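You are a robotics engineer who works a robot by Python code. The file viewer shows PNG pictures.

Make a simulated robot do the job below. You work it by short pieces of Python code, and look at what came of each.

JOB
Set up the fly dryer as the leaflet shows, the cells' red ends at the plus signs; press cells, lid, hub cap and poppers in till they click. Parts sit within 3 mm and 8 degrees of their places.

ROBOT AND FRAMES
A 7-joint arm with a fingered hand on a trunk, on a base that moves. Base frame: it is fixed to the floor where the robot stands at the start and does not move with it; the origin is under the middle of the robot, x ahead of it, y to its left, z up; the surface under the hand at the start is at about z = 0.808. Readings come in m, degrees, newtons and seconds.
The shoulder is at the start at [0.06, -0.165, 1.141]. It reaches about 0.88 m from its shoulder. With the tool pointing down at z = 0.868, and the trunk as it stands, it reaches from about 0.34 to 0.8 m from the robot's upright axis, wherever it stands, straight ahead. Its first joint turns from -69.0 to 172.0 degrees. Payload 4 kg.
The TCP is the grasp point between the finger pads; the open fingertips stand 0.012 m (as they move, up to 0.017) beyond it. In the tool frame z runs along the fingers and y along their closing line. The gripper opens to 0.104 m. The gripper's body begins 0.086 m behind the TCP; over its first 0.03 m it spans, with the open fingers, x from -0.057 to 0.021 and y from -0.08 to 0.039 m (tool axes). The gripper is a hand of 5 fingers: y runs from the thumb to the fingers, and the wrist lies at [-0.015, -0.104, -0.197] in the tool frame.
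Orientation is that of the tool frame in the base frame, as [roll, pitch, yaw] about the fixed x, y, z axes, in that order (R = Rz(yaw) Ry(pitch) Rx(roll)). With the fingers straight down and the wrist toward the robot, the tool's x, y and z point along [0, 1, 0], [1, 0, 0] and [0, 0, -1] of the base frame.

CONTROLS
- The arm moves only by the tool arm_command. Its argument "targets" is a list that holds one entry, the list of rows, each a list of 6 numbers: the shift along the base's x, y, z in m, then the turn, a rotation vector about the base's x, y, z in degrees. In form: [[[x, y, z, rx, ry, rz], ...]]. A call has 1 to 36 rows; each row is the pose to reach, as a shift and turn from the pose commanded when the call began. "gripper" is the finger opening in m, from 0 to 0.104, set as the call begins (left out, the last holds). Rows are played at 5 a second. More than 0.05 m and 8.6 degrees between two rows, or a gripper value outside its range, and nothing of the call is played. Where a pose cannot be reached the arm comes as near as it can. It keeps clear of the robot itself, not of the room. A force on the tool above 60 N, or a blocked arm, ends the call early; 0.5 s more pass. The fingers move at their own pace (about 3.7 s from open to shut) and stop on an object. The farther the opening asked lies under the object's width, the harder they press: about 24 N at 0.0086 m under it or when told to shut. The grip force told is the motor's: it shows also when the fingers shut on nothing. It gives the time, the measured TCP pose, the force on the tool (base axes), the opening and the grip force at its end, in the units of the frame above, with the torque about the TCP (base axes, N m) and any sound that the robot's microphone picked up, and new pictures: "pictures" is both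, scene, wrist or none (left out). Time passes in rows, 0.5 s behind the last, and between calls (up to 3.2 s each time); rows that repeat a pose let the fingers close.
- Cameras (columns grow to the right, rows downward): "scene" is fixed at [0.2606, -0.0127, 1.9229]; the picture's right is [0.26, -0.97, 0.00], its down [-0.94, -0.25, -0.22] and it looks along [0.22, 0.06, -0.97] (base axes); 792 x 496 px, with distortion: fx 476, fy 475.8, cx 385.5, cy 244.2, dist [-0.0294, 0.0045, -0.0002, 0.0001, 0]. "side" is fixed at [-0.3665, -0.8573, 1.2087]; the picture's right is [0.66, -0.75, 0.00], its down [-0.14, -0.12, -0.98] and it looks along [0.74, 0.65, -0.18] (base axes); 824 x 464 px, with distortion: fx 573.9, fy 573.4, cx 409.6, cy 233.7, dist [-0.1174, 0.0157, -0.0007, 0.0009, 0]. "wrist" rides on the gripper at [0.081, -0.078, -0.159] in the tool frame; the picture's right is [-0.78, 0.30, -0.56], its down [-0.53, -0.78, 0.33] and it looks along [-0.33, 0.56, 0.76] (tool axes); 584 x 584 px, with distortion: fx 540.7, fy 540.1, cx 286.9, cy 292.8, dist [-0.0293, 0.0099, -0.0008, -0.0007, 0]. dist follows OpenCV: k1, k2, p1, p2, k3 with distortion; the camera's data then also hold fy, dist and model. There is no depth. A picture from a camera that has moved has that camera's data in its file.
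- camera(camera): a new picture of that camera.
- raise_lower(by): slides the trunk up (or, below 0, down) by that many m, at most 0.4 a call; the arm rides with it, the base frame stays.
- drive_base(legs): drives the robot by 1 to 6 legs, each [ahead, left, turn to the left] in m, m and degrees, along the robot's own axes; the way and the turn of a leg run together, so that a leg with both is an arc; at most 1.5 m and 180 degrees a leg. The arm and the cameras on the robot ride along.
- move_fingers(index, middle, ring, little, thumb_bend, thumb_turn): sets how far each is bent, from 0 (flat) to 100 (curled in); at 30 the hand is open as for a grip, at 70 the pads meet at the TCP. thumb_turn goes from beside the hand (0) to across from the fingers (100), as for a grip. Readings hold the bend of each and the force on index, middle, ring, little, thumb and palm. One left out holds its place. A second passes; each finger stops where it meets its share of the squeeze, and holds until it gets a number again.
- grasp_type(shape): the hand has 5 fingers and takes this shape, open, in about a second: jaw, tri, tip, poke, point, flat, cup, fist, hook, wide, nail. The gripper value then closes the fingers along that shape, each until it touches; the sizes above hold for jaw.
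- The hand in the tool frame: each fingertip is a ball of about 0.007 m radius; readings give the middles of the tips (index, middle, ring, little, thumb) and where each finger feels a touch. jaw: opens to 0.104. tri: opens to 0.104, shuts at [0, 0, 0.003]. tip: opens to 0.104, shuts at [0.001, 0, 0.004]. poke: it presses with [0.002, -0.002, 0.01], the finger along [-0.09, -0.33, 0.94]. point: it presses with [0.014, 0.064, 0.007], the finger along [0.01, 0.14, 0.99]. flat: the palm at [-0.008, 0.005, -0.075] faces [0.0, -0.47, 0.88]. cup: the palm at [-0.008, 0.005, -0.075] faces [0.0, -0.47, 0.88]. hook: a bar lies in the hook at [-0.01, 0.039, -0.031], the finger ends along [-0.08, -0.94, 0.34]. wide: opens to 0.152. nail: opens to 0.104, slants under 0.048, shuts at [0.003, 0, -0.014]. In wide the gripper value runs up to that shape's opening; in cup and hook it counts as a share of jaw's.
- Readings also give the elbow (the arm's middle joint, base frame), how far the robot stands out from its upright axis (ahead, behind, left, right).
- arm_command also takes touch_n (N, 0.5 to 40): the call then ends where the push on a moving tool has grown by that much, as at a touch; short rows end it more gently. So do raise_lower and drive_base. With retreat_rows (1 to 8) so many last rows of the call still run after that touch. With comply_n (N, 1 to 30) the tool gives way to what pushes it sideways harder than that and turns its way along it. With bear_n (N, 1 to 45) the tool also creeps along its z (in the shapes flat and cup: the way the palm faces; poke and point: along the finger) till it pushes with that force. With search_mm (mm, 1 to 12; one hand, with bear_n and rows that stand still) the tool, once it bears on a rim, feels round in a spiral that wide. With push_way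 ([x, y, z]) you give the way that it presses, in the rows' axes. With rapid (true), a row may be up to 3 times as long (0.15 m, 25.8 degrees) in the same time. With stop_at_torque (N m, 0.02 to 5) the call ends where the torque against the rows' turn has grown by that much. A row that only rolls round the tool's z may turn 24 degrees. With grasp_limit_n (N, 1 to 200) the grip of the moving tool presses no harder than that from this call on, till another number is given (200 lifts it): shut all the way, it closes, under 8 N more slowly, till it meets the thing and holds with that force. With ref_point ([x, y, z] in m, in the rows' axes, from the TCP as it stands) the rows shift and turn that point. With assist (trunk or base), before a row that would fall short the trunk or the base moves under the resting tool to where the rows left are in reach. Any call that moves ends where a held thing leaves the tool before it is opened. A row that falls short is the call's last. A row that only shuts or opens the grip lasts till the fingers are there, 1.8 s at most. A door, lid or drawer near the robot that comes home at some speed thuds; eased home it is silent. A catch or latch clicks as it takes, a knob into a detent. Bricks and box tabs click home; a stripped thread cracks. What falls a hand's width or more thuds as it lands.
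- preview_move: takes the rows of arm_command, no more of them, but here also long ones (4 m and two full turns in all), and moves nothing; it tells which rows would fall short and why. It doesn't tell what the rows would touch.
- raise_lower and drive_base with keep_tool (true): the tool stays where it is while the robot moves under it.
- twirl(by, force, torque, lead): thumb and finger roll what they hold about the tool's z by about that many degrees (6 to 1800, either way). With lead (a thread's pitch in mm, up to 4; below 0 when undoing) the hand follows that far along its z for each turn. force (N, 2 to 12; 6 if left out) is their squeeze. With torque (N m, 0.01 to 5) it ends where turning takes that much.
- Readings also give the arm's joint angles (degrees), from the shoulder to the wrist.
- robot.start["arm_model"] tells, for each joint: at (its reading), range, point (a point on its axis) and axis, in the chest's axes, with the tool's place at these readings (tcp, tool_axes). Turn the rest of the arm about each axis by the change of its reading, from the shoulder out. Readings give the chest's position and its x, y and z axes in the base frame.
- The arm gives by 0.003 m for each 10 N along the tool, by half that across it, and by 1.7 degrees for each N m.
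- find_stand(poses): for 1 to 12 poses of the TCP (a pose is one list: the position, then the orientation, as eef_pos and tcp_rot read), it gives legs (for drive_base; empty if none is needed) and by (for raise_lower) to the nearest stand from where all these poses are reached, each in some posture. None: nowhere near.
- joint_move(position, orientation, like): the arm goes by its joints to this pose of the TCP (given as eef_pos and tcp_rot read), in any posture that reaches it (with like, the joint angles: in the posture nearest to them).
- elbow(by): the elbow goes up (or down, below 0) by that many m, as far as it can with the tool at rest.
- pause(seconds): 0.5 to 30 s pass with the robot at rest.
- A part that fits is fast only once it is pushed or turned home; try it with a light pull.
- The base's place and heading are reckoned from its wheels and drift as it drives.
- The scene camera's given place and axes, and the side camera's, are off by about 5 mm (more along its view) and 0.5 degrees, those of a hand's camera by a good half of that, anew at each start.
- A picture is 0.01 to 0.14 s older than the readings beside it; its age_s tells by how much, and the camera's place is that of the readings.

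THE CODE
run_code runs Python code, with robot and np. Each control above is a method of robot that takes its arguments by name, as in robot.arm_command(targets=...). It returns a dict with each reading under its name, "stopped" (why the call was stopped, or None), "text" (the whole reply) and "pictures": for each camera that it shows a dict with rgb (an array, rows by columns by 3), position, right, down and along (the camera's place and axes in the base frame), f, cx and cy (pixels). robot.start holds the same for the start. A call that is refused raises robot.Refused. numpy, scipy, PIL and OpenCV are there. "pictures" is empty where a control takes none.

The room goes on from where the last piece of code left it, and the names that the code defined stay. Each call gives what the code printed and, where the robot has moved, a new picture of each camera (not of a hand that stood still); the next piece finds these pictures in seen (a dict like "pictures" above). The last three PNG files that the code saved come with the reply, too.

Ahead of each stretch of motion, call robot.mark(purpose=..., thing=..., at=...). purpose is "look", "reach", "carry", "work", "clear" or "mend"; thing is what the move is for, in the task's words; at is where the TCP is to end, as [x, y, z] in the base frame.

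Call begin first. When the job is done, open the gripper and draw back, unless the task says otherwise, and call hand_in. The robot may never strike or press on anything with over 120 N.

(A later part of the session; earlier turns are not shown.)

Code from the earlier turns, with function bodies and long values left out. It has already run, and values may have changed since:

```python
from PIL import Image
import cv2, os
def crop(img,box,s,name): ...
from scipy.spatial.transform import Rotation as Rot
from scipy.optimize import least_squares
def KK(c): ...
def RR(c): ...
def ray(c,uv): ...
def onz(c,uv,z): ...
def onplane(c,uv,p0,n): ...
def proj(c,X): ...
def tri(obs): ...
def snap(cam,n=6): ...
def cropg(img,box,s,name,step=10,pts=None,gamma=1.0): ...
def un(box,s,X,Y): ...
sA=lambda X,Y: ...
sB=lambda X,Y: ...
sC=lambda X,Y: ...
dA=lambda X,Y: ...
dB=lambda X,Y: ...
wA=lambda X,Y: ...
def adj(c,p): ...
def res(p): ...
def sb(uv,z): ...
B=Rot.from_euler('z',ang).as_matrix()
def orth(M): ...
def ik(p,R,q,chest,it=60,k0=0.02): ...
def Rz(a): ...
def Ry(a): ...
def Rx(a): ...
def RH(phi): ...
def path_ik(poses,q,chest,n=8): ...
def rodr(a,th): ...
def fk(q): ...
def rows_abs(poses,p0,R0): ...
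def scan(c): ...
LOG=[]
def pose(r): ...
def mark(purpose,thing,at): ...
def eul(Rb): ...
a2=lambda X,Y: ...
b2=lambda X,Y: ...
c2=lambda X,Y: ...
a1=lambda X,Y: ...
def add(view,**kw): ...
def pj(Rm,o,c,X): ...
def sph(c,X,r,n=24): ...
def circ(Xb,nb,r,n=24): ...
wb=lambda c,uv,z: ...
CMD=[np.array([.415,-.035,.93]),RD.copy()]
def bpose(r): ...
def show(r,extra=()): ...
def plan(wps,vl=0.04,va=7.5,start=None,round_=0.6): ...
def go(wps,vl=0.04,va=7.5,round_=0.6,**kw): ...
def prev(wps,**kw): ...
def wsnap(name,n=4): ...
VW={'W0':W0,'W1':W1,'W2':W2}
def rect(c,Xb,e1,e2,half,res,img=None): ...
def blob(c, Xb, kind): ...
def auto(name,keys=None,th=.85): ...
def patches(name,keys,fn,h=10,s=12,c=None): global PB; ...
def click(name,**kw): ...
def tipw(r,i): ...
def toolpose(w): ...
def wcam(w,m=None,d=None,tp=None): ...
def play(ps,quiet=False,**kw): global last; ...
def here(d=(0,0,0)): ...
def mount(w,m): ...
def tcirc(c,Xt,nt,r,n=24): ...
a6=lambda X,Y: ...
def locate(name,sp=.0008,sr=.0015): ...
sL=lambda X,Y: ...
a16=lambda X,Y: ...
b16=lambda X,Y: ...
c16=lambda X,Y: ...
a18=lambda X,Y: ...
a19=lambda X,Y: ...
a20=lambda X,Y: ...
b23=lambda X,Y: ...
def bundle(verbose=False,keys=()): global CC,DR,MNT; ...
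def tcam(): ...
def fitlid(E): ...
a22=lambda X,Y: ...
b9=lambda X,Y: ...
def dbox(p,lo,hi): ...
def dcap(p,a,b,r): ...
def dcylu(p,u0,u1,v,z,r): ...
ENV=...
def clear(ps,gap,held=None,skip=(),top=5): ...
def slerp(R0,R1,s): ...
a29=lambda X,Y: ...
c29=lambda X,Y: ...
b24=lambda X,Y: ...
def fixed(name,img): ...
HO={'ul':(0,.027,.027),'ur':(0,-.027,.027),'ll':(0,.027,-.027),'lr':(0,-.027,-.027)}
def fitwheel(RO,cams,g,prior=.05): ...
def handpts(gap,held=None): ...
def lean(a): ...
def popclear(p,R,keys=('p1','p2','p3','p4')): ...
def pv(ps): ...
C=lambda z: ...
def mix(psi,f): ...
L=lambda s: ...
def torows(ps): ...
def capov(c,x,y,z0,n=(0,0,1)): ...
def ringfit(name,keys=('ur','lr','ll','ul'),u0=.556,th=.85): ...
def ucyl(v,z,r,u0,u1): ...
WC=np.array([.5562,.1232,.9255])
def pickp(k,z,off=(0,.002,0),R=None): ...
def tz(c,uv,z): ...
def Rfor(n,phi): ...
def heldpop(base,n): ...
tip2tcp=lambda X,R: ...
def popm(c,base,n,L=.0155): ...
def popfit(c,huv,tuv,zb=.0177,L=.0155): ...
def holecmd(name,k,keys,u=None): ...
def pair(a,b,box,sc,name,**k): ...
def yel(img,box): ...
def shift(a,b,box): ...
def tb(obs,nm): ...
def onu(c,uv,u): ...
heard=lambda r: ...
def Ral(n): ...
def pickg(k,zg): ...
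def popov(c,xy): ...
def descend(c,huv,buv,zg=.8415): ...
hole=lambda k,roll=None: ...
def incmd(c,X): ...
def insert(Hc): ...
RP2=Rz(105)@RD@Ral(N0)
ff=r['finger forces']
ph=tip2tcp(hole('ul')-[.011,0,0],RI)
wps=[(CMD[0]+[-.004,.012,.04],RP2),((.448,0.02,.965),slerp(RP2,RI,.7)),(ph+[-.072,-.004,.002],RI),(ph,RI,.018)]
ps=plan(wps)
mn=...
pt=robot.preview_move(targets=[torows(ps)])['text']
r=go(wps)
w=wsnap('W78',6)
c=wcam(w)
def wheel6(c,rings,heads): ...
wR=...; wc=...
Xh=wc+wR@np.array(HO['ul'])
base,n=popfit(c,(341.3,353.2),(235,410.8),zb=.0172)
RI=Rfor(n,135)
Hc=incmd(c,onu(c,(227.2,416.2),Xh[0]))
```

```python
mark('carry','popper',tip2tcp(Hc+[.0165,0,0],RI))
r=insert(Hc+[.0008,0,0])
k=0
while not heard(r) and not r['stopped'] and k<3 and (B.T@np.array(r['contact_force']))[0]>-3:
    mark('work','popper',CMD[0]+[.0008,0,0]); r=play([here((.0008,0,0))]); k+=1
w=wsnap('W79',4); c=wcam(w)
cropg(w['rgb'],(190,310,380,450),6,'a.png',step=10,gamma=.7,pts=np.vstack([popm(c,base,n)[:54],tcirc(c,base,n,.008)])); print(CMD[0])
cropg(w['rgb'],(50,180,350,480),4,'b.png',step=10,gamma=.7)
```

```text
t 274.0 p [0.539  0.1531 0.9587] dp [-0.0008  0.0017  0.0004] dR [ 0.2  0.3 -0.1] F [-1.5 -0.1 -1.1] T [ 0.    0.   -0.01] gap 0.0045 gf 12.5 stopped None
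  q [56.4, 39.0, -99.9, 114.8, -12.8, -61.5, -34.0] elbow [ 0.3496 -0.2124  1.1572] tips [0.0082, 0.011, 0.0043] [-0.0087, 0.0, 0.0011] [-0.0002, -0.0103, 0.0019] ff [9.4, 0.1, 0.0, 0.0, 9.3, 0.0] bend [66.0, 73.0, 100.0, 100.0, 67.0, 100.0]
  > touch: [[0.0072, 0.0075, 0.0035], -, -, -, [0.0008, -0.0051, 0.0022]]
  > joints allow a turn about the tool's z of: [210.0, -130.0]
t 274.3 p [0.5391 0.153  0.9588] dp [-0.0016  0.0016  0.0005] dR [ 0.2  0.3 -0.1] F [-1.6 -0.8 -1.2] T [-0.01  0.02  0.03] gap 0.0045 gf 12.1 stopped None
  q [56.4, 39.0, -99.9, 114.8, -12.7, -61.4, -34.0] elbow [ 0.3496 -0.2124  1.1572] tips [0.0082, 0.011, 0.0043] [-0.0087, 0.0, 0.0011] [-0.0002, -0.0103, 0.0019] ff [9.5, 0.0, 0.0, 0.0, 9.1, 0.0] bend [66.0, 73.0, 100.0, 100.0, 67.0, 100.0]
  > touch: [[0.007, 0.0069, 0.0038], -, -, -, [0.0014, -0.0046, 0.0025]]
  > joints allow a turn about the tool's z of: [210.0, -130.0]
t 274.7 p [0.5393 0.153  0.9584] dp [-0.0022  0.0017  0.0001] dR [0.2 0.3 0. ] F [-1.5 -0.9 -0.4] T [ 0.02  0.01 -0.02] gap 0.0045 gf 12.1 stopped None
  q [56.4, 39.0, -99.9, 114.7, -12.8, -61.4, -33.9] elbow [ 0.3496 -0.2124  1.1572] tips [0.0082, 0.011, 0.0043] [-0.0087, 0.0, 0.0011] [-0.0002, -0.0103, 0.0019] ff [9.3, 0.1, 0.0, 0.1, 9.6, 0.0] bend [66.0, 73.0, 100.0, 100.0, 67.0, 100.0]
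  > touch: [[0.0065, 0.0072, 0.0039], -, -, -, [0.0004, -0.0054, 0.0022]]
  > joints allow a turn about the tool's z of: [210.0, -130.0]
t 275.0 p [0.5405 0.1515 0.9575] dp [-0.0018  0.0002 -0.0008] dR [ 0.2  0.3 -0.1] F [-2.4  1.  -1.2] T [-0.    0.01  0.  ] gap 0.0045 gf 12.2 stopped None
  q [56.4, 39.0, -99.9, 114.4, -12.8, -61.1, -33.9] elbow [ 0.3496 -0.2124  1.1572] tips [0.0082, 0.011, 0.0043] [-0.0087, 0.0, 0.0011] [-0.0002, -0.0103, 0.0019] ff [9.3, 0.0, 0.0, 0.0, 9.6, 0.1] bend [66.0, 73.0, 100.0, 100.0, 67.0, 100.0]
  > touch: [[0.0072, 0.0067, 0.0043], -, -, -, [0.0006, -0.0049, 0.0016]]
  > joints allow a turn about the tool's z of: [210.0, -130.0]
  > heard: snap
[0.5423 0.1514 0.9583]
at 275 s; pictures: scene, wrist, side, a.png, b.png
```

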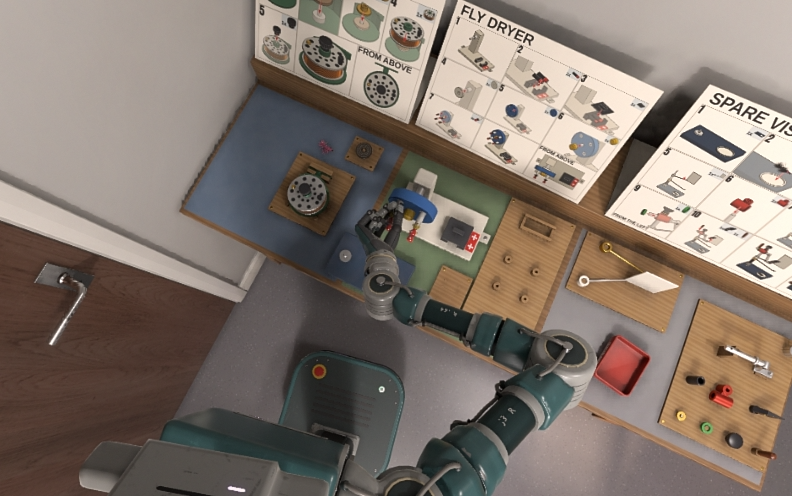

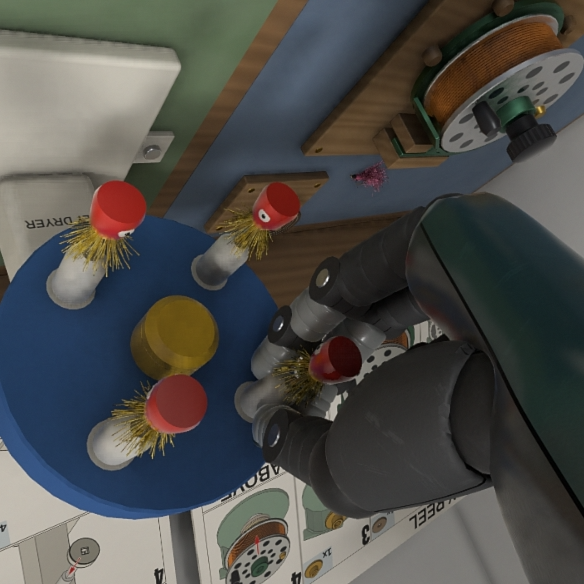

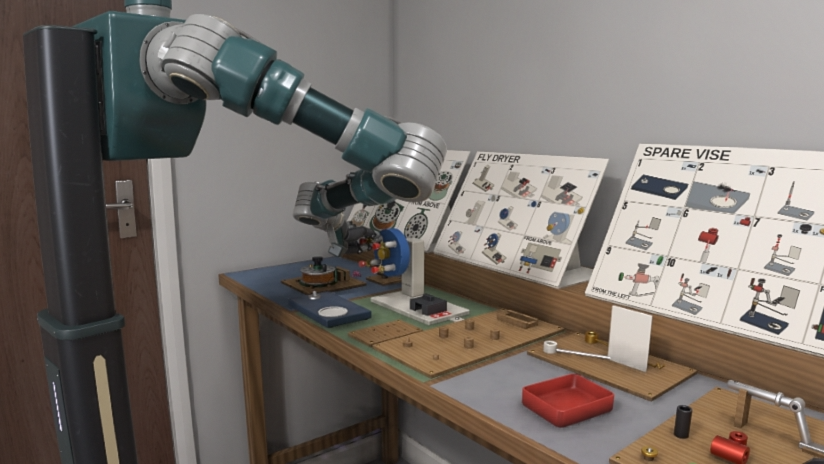

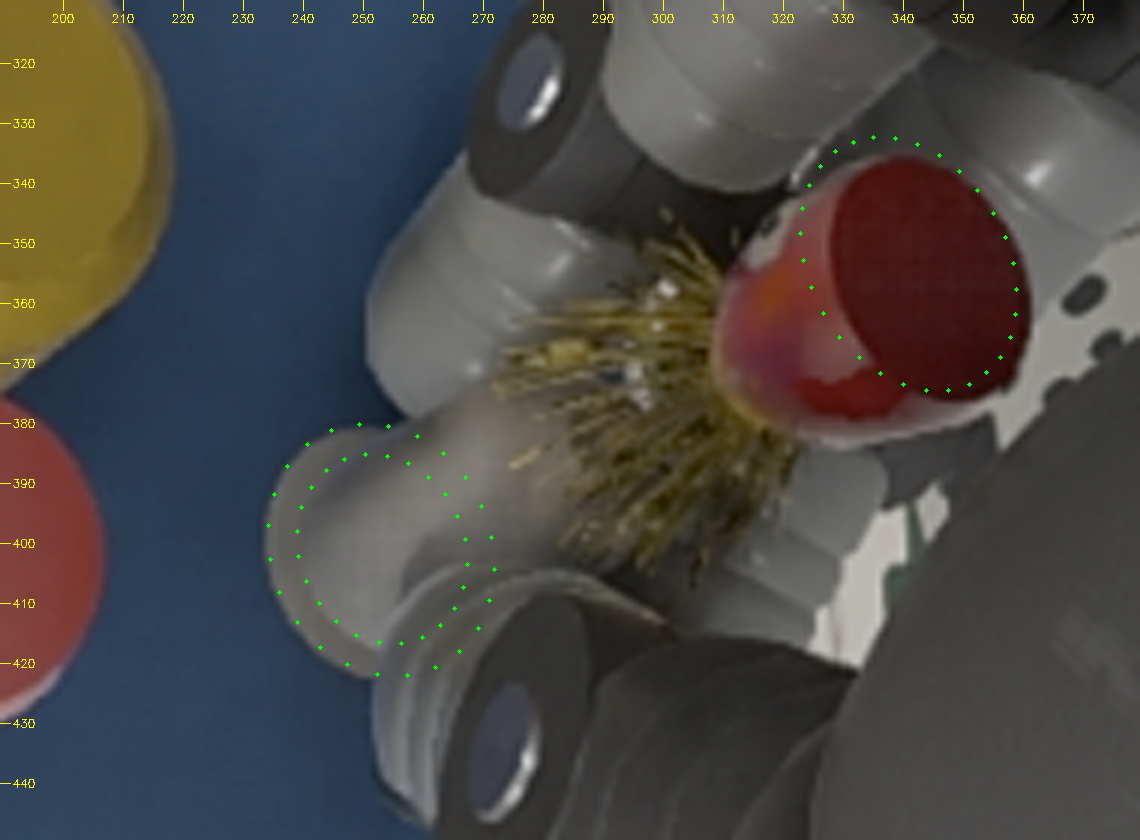

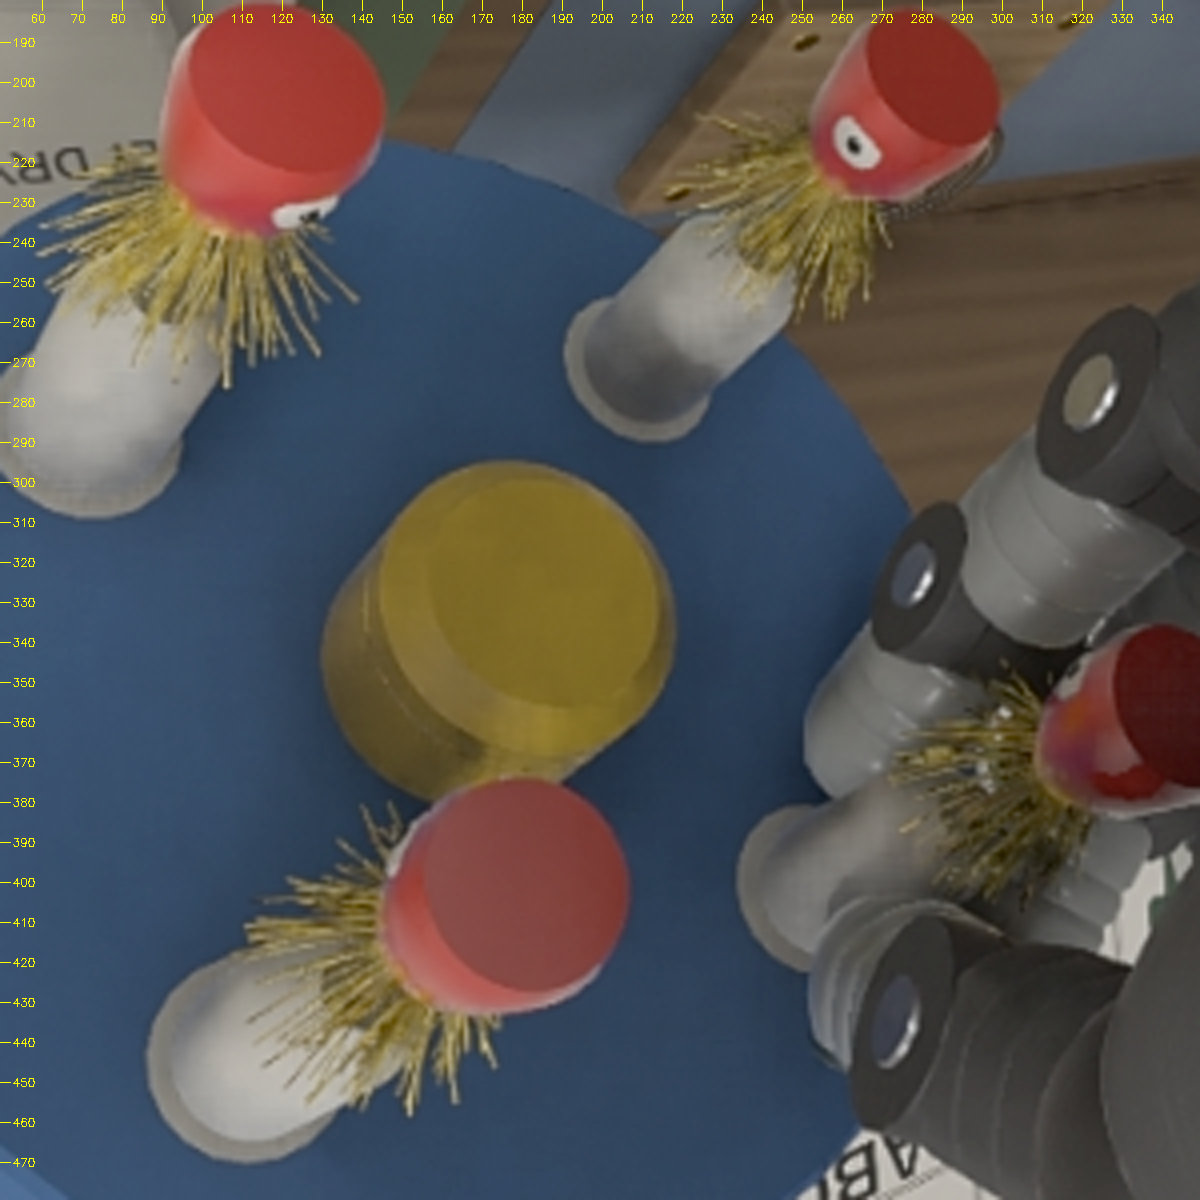

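```python
wc,wR=wheel6(c,dict(ul=(252.6,401.5),ll=(209,271.3),ur=(111.3,444),lr=(70.8,286.5)),dict(lr=(121,201.6),ll=(282.8,198.8),ur=(181,400.3),ul=(344.6,355.8)))
roll=np.degrees(Rot.from_matrix(wR).as_rotvec()[0]); assert 0<roll<6.5
cc=incmd(c,wc); p0=CMD[0].copy(); R0_=CMD[1].copy()
def rolled(a,u):
    p=cc+Rx(a)@(p0-cc); p[0]=u; return (p,Rx(a)@R0_)
ps=[rolled(-roll*.4,.5403),rolled(-roll,.5390)]+[rolled(-roll,.5376)]*3
mark('work','popper',ps[-1][0])
r=play(ps); F=B.T@np.array(r['mean force']); print('mean F',F)
w=wsnap('W80',4); c=wcam(w)
cropg(w['rgb'],(40,160,380,490),4,'b.png',step=10,gamma=.7)
```

```text
wheel [0.5564 0.1233 0.926 ] [ 3.39  1.15 -1.22] sd [0.0002 0.0001 0.0001] [0.09 0.11 0.11] res [ 0.   0.2 -0.   0.2  0.8 -0.2 -0.3  0.3  0.  -0.6  0.2 -0.4  0.1  0.2 -0.8  0.4]
t 276.1 p [0.5386 0.1526 0.9555] dp [ 0.001  -0.0006 -0.0011] dR [ 0.1  0.1 -0.1] F [ 3.2 -0.  -1.3] T [ 0.01 -0.01  0.02] gap 0.0041 gf 12.2 stopped None
  q [57.1, 37.6, -100.7, 114.5, -10.7, -64.1, -37.1] elbow [ 0.3532 -0.2054  1.1565] tips [0.0082, 0.011, 0.0043] [-0.0087, 0.0, 0.0011] [-0.0002, -0.0103, 0.0019] ff [8.9, 0.0, 0.0, 0.1, 8.8, 0.0] bend [66.0, 73.0, 100.0, 100.0, 67.0, 100.0]
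  > mean force: [1.69, -0.98, -0.74]
  > touch: [[0.0063, 0.0072, 0.004], -, -, -, [0.0009, -0.0056, 0.0025]]
  > joints allow a turn about the tool's z of: [210.0, -130.0]
mean F [ 1.8401 -0.6563 -0.74  ]
at 276 s; pictures: scene, wrist, side, b.png
```

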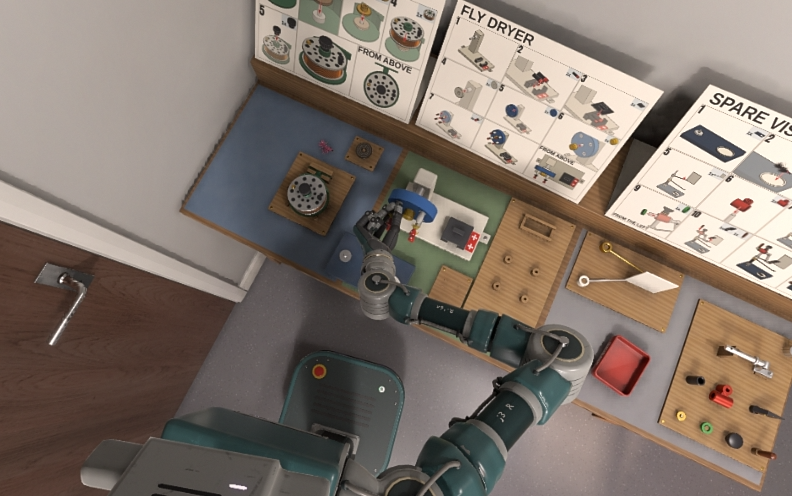

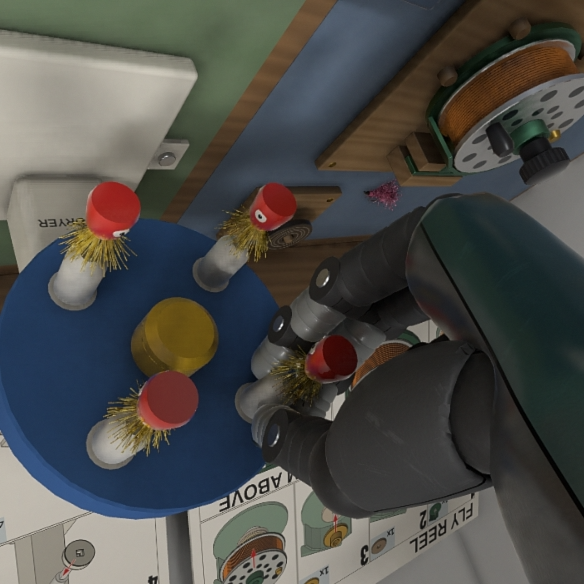

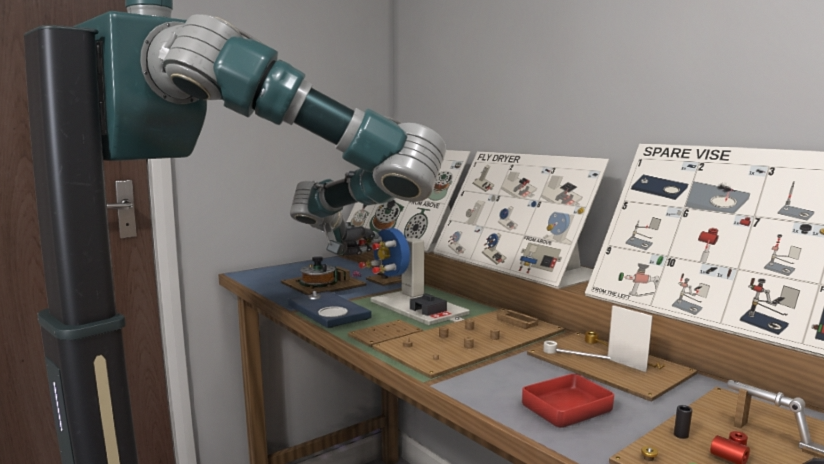

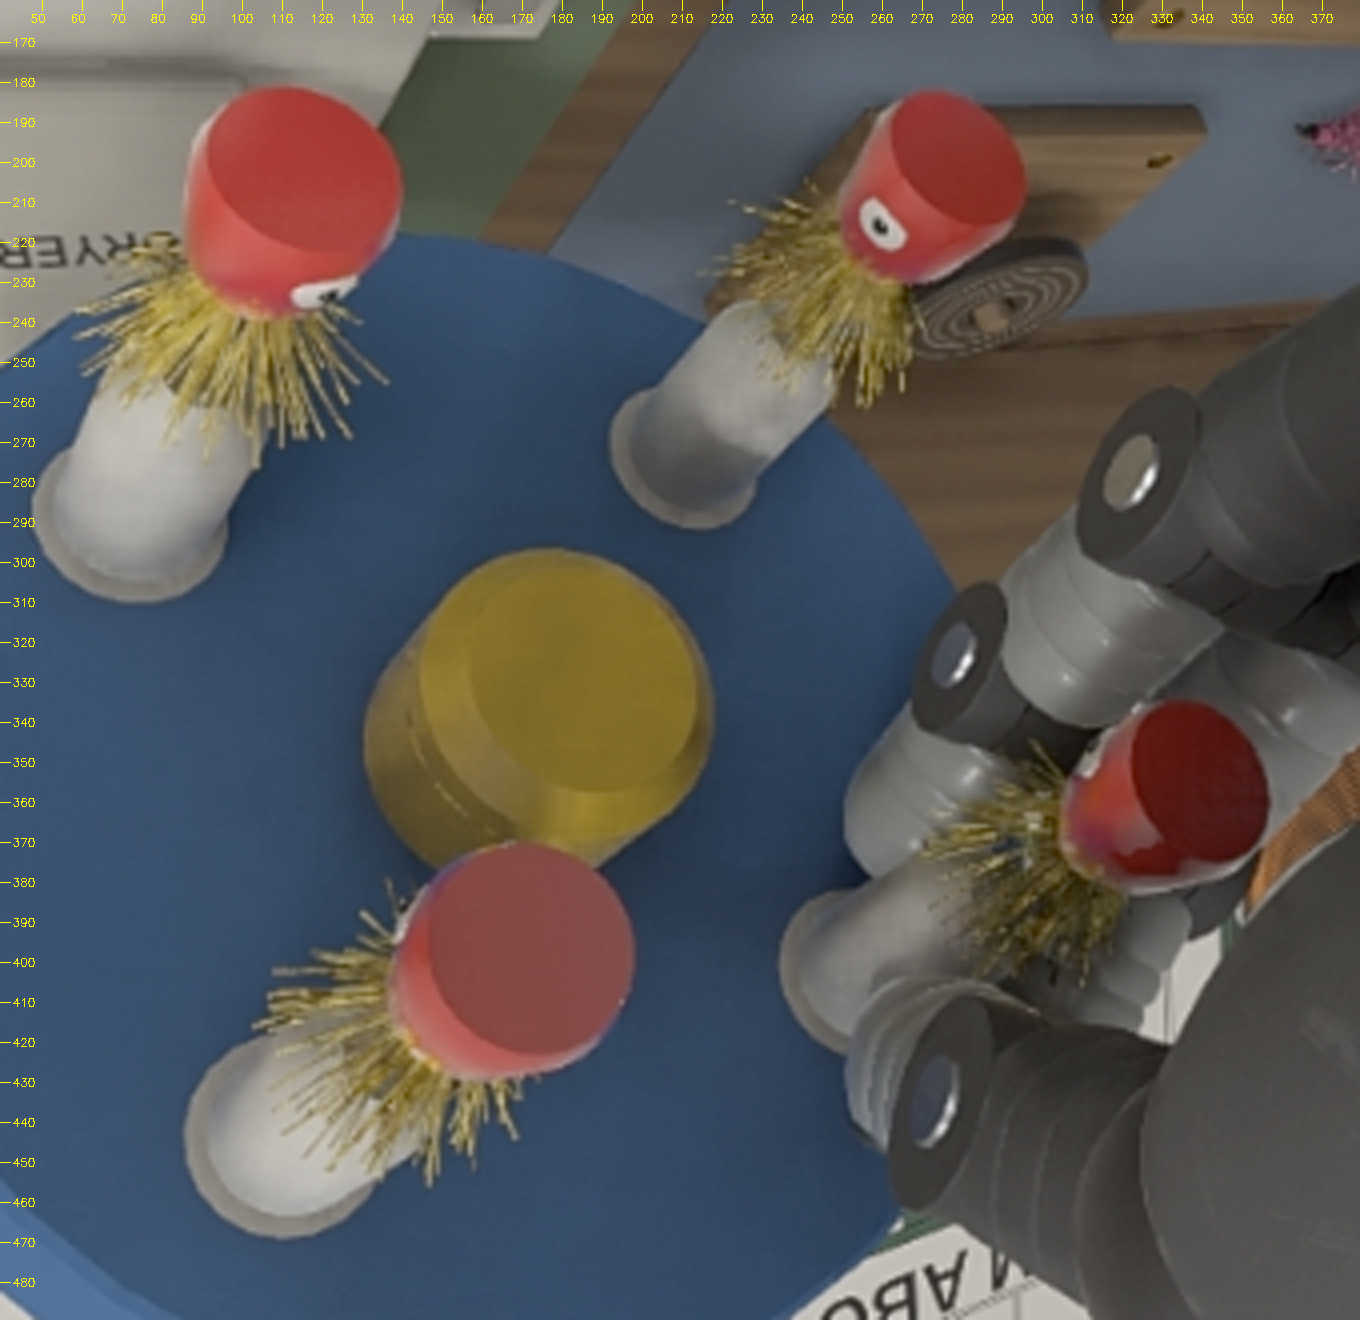

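```python
wc,wR=wheel6(c,dict(ul=(253.3,402.8),ll=(210.3,273.5),ur=(110.8,443),lr=(71.8,288.3)),dict(lr=(115.5,201.7),ll=(279,199),ur=(172.3,396.3),ul=(339.6,355)))
vz=CMD[0][1:].copy(); RE=CMD[1].copy(); ve=vz+(RE@np.array([0.001,.001,0]))[1:]
wps=[(np.r_[.529,ve],RE,.008),(np.r_[.478,ve],RE,.018),(np.r_[.43,ve+[-.01,.03]],RE,.03)]
ps=plan(wps,round_=.4); clear(ps,.028,skip=('wheel',)); pt=robot.preview_move(targets=[torows(ps)])['text']; print(pt); assert pt.startswith('every row')
mark('clear','popper',ps[-1][0])
r=play([here()]+ps,gripper=.028)
w=wsnap('W81',6); c=wcam(w); VW['S81']=snap('scene',10); VW['D81']=snap('side',10)
cropg(w['rgb'],(0,230,280,510),4,'a.png',step=10,gamma=.7)
cropg(VW['S81']['rgb'],(370,160,500,275),8,'b.png',step=10,gamma=.8)
```

```text
wheel [0.5559 0.1233 0.9254] [ 0.75 -0.3   0.14] sd [0.0002 0.0001 0.0001] [0.09 0.11 0.11] res [-0.2 -0.1 -0.1  0.2  0.2 -0.1  0.   0.3  0.1 -0.3  0.3 -0.1 -0.1  0.3 -0.2 -0.2]
clearance [('m_ll', (0.014, 'pip', 0)), ('cap', (0.0178, 'tip', 0)), ('m_ur', (0.0285, 'thumbip', 1)), ('m_lr', (0.057, 'tip', 2)), ('tower', (0.0665, 'thumbtip', 0))]
every row is in reach
fingertips at the last pose, as now bent (base frame): [[0.451, 0.064, 0.971], [0.451, 0.07, 0.991], [0.388, 0.092, 1.01], [0.385, 0.1, 1.02], [0.449, 0.057, 0.992]]
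t 280.2 p [0.4292 0.1431 0.9842] dp [-0.0008 -0.0001 -0.001 ] dR [ 0.1  0.1 -0.1] F [-0.   0.6 -0.3] T [0.03 0.03 0.01] gap 0.0297 gf 0.0 stopped None
  q [51.8, 38.1, -104.9, 131.9, -18.1, -82.4, -37.7] elbow [ 0.3379 -0.2138  1.1338] tips [0.0086, 0.0208, 0.0036] [-0.0079, 0.0209, 0.0028] [-0.0008, -0.0218, 0.0025] ff [0.0, 0.1, 0.0, 0.0, 0.1, 0.0] bend [59.0, 60.0, 95.0, 96.0, 58.0, 100.0]
  > joints allow a turn about the tool's z of: [220.0, -110.0]
at 280 s; pictures: scene, wrist, side, a.png, b.png
```

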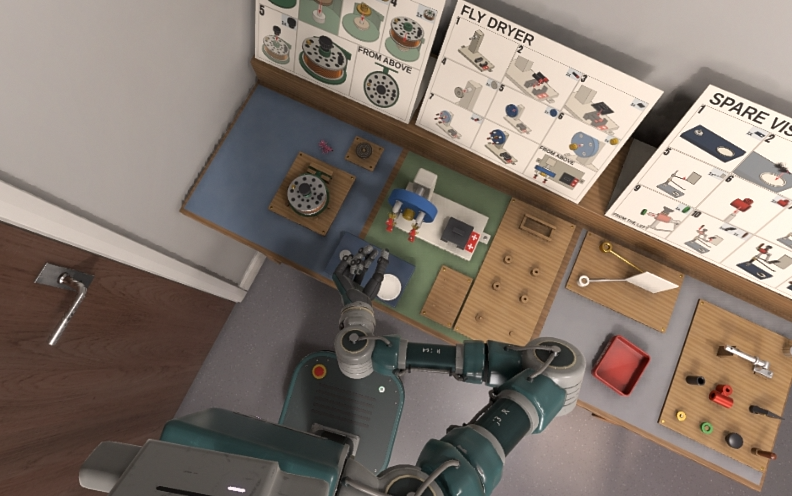

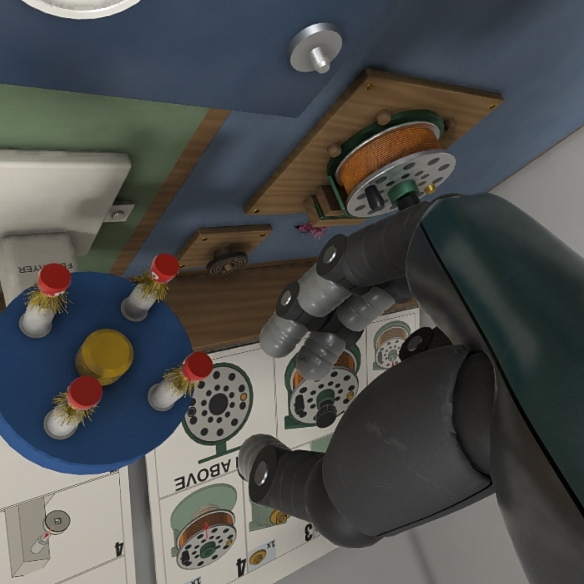

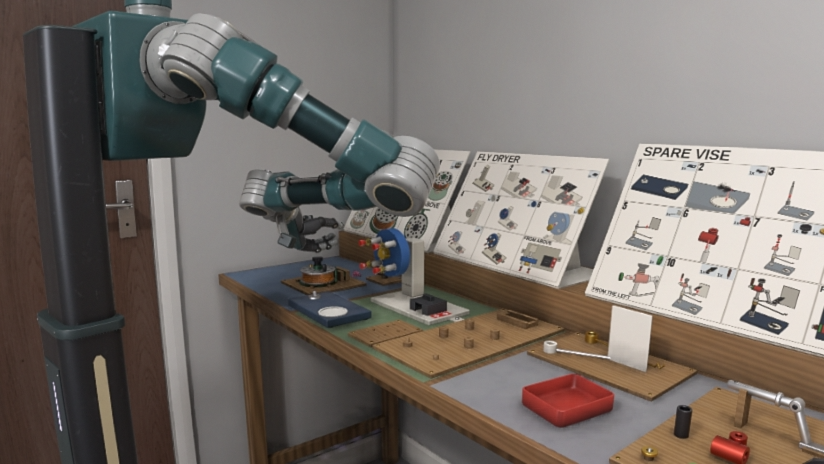

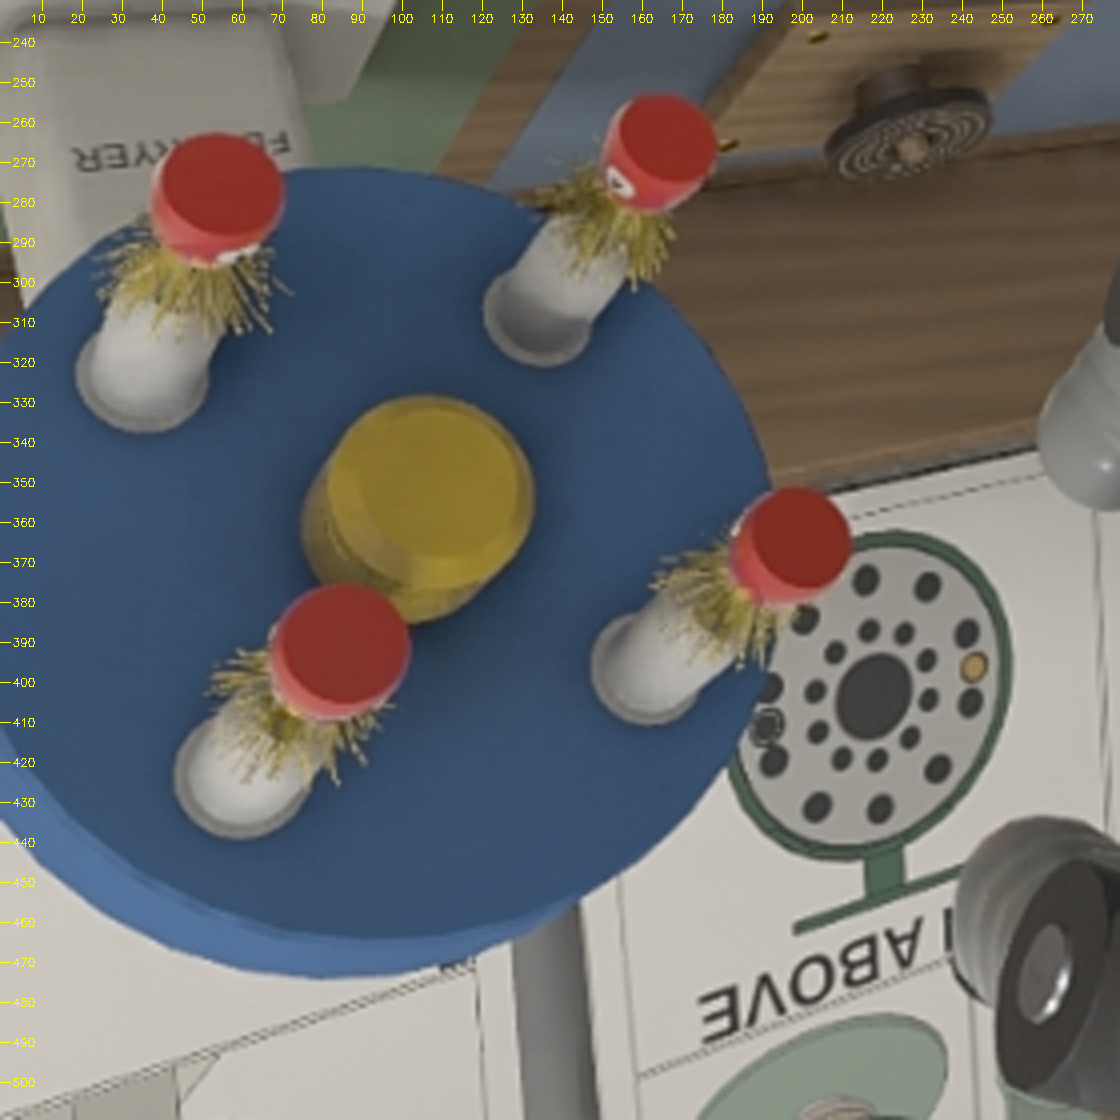

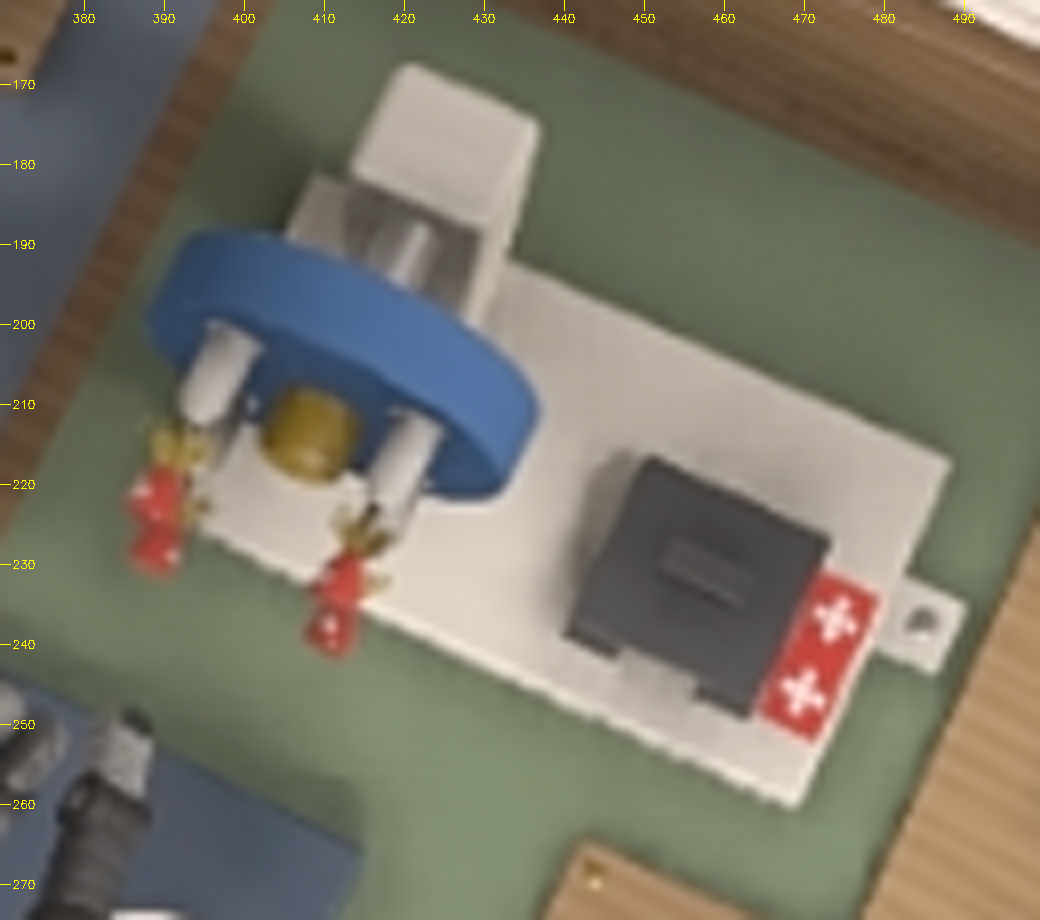

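```python
wc,wR=wheel6(c,dict(ul=(160.8,396.7),ll=(133.8,308.3),ur=(59.5,423.3),lr=(35,323.3)),dict(lr=(54.6,275.3),ll=(166.2,263.8),ur=(85.6,390.3),ul=(199.5,364)))
print('cap top',onu(c,(109.7,351.3),.5372))
print([(x['t'],heard(x)) for x in LOG if heard(x)])
s0=robot.start['pictures']['scene']['rgb']
Image.fromarray(np.vstack([cv2.resize(a[70:490,170:792],None,fx=1.7,fy=1.7,interpolation=cv2.INTER_CUBIC) for a in (s0,VW['S81']['rgb'])])).save('a.png')
pair(VW['D47']['rgb'],VW['D81']['rgb'],(352,222,415,282),12,'b.png',step=5,gamma=.7)
cropg(VW['W60']['rgb'],(400,30,584,210),6,'c.png',step=20,gamma=.7)
```

```text
wheel [0.5556 0.1237 0.9252] [-0.03 -1.24 -0.26] sd [0.0006 0.0002 0.0002] [0.14 0.18 0.17] res [ 0.   0.  -0.2  0.2  0.3 -0.4 -0.3 -0.  -0.1  0.   0.1  0.1 -0.2  0.1  0.2 -0.1]
cap top [0.5372 0.124  0.926 ]
[(22.6, ['heard: snap']), (53.5, ['heard: snap']), (87.0, ['heard: snap']), (156.6, ['heard: snap']), (180.7, ['heard: snap, pop']), (182.4, ['heard: thud']), (207.2, ['heard: snap']), (230.1, ['heard: snap']), (253.1, ['heard: snap']), (275.0, ['heard: snap'])]
at 280 s; pictures: a.png, b.png, c.png
```

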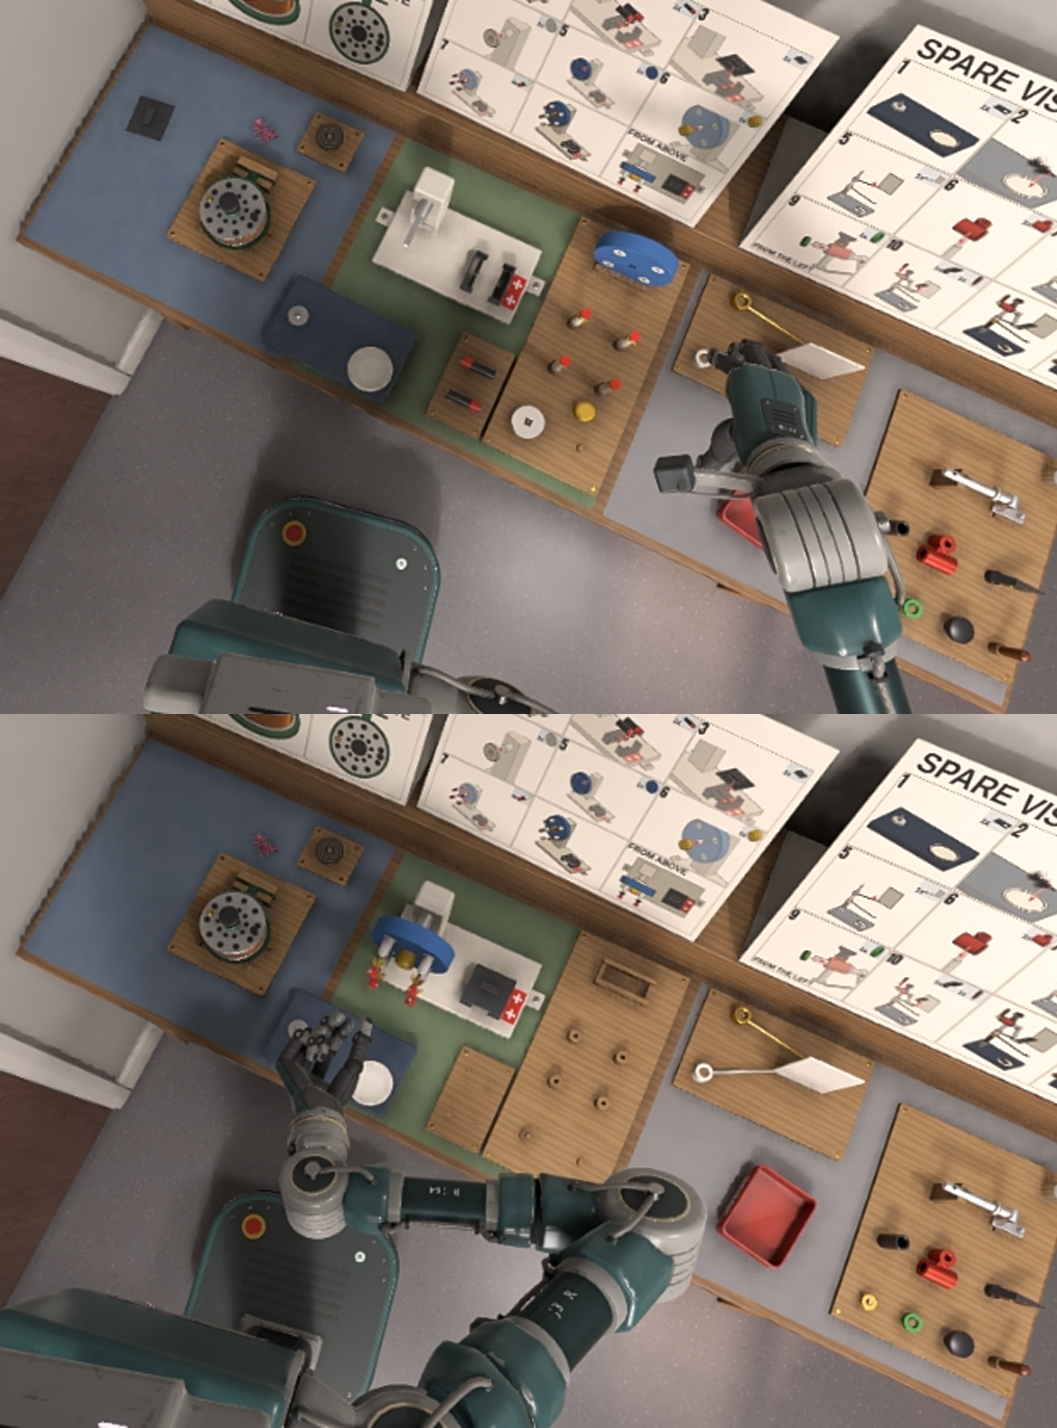

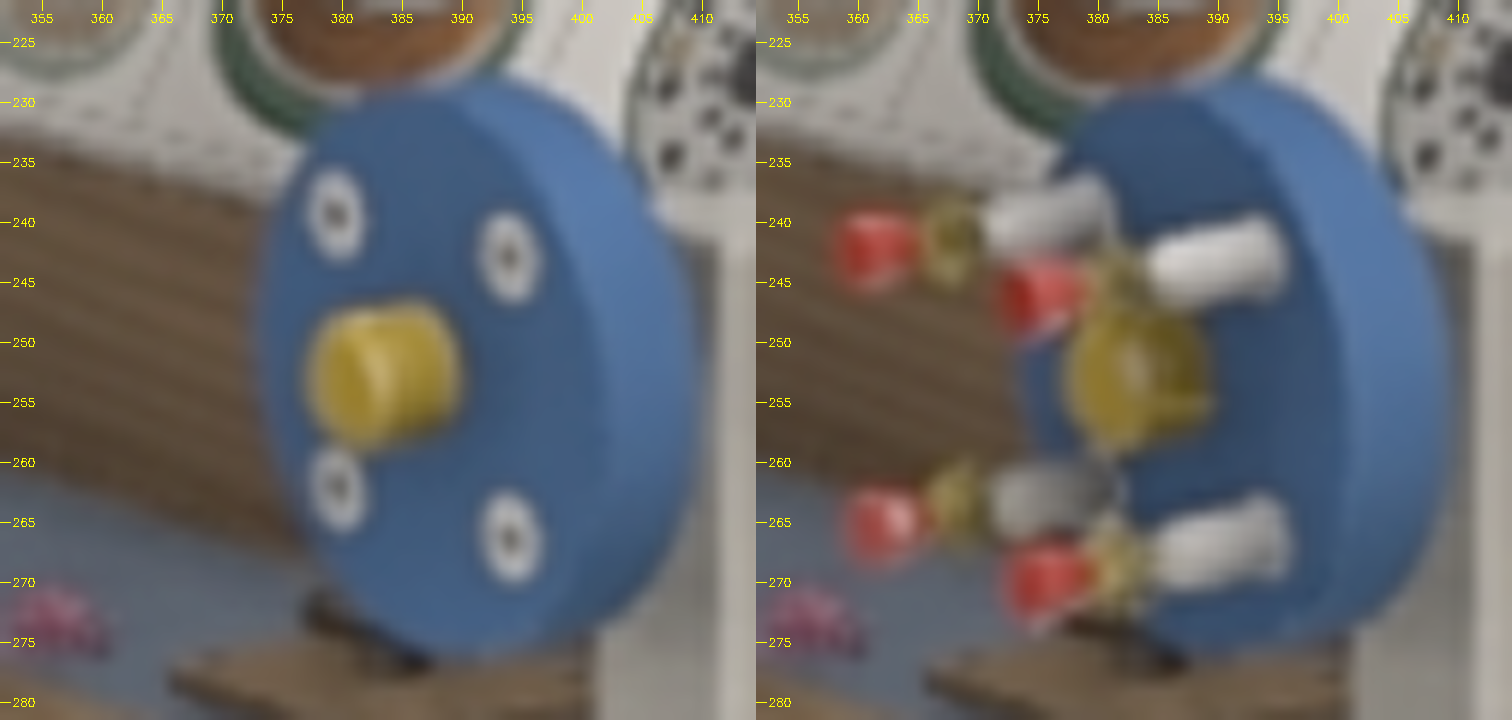

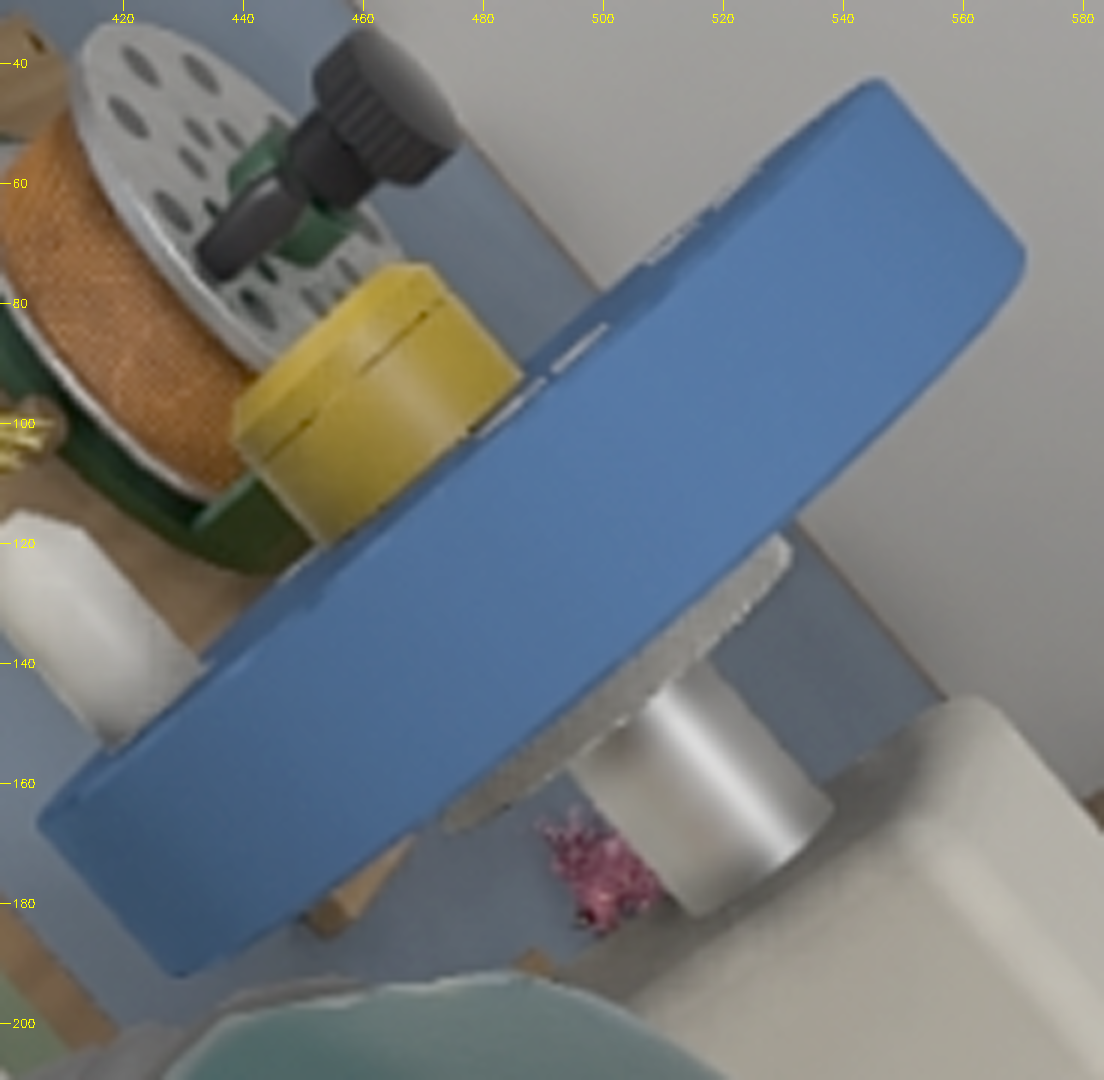

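Request:
hand_in()

```text
Handed in.
```

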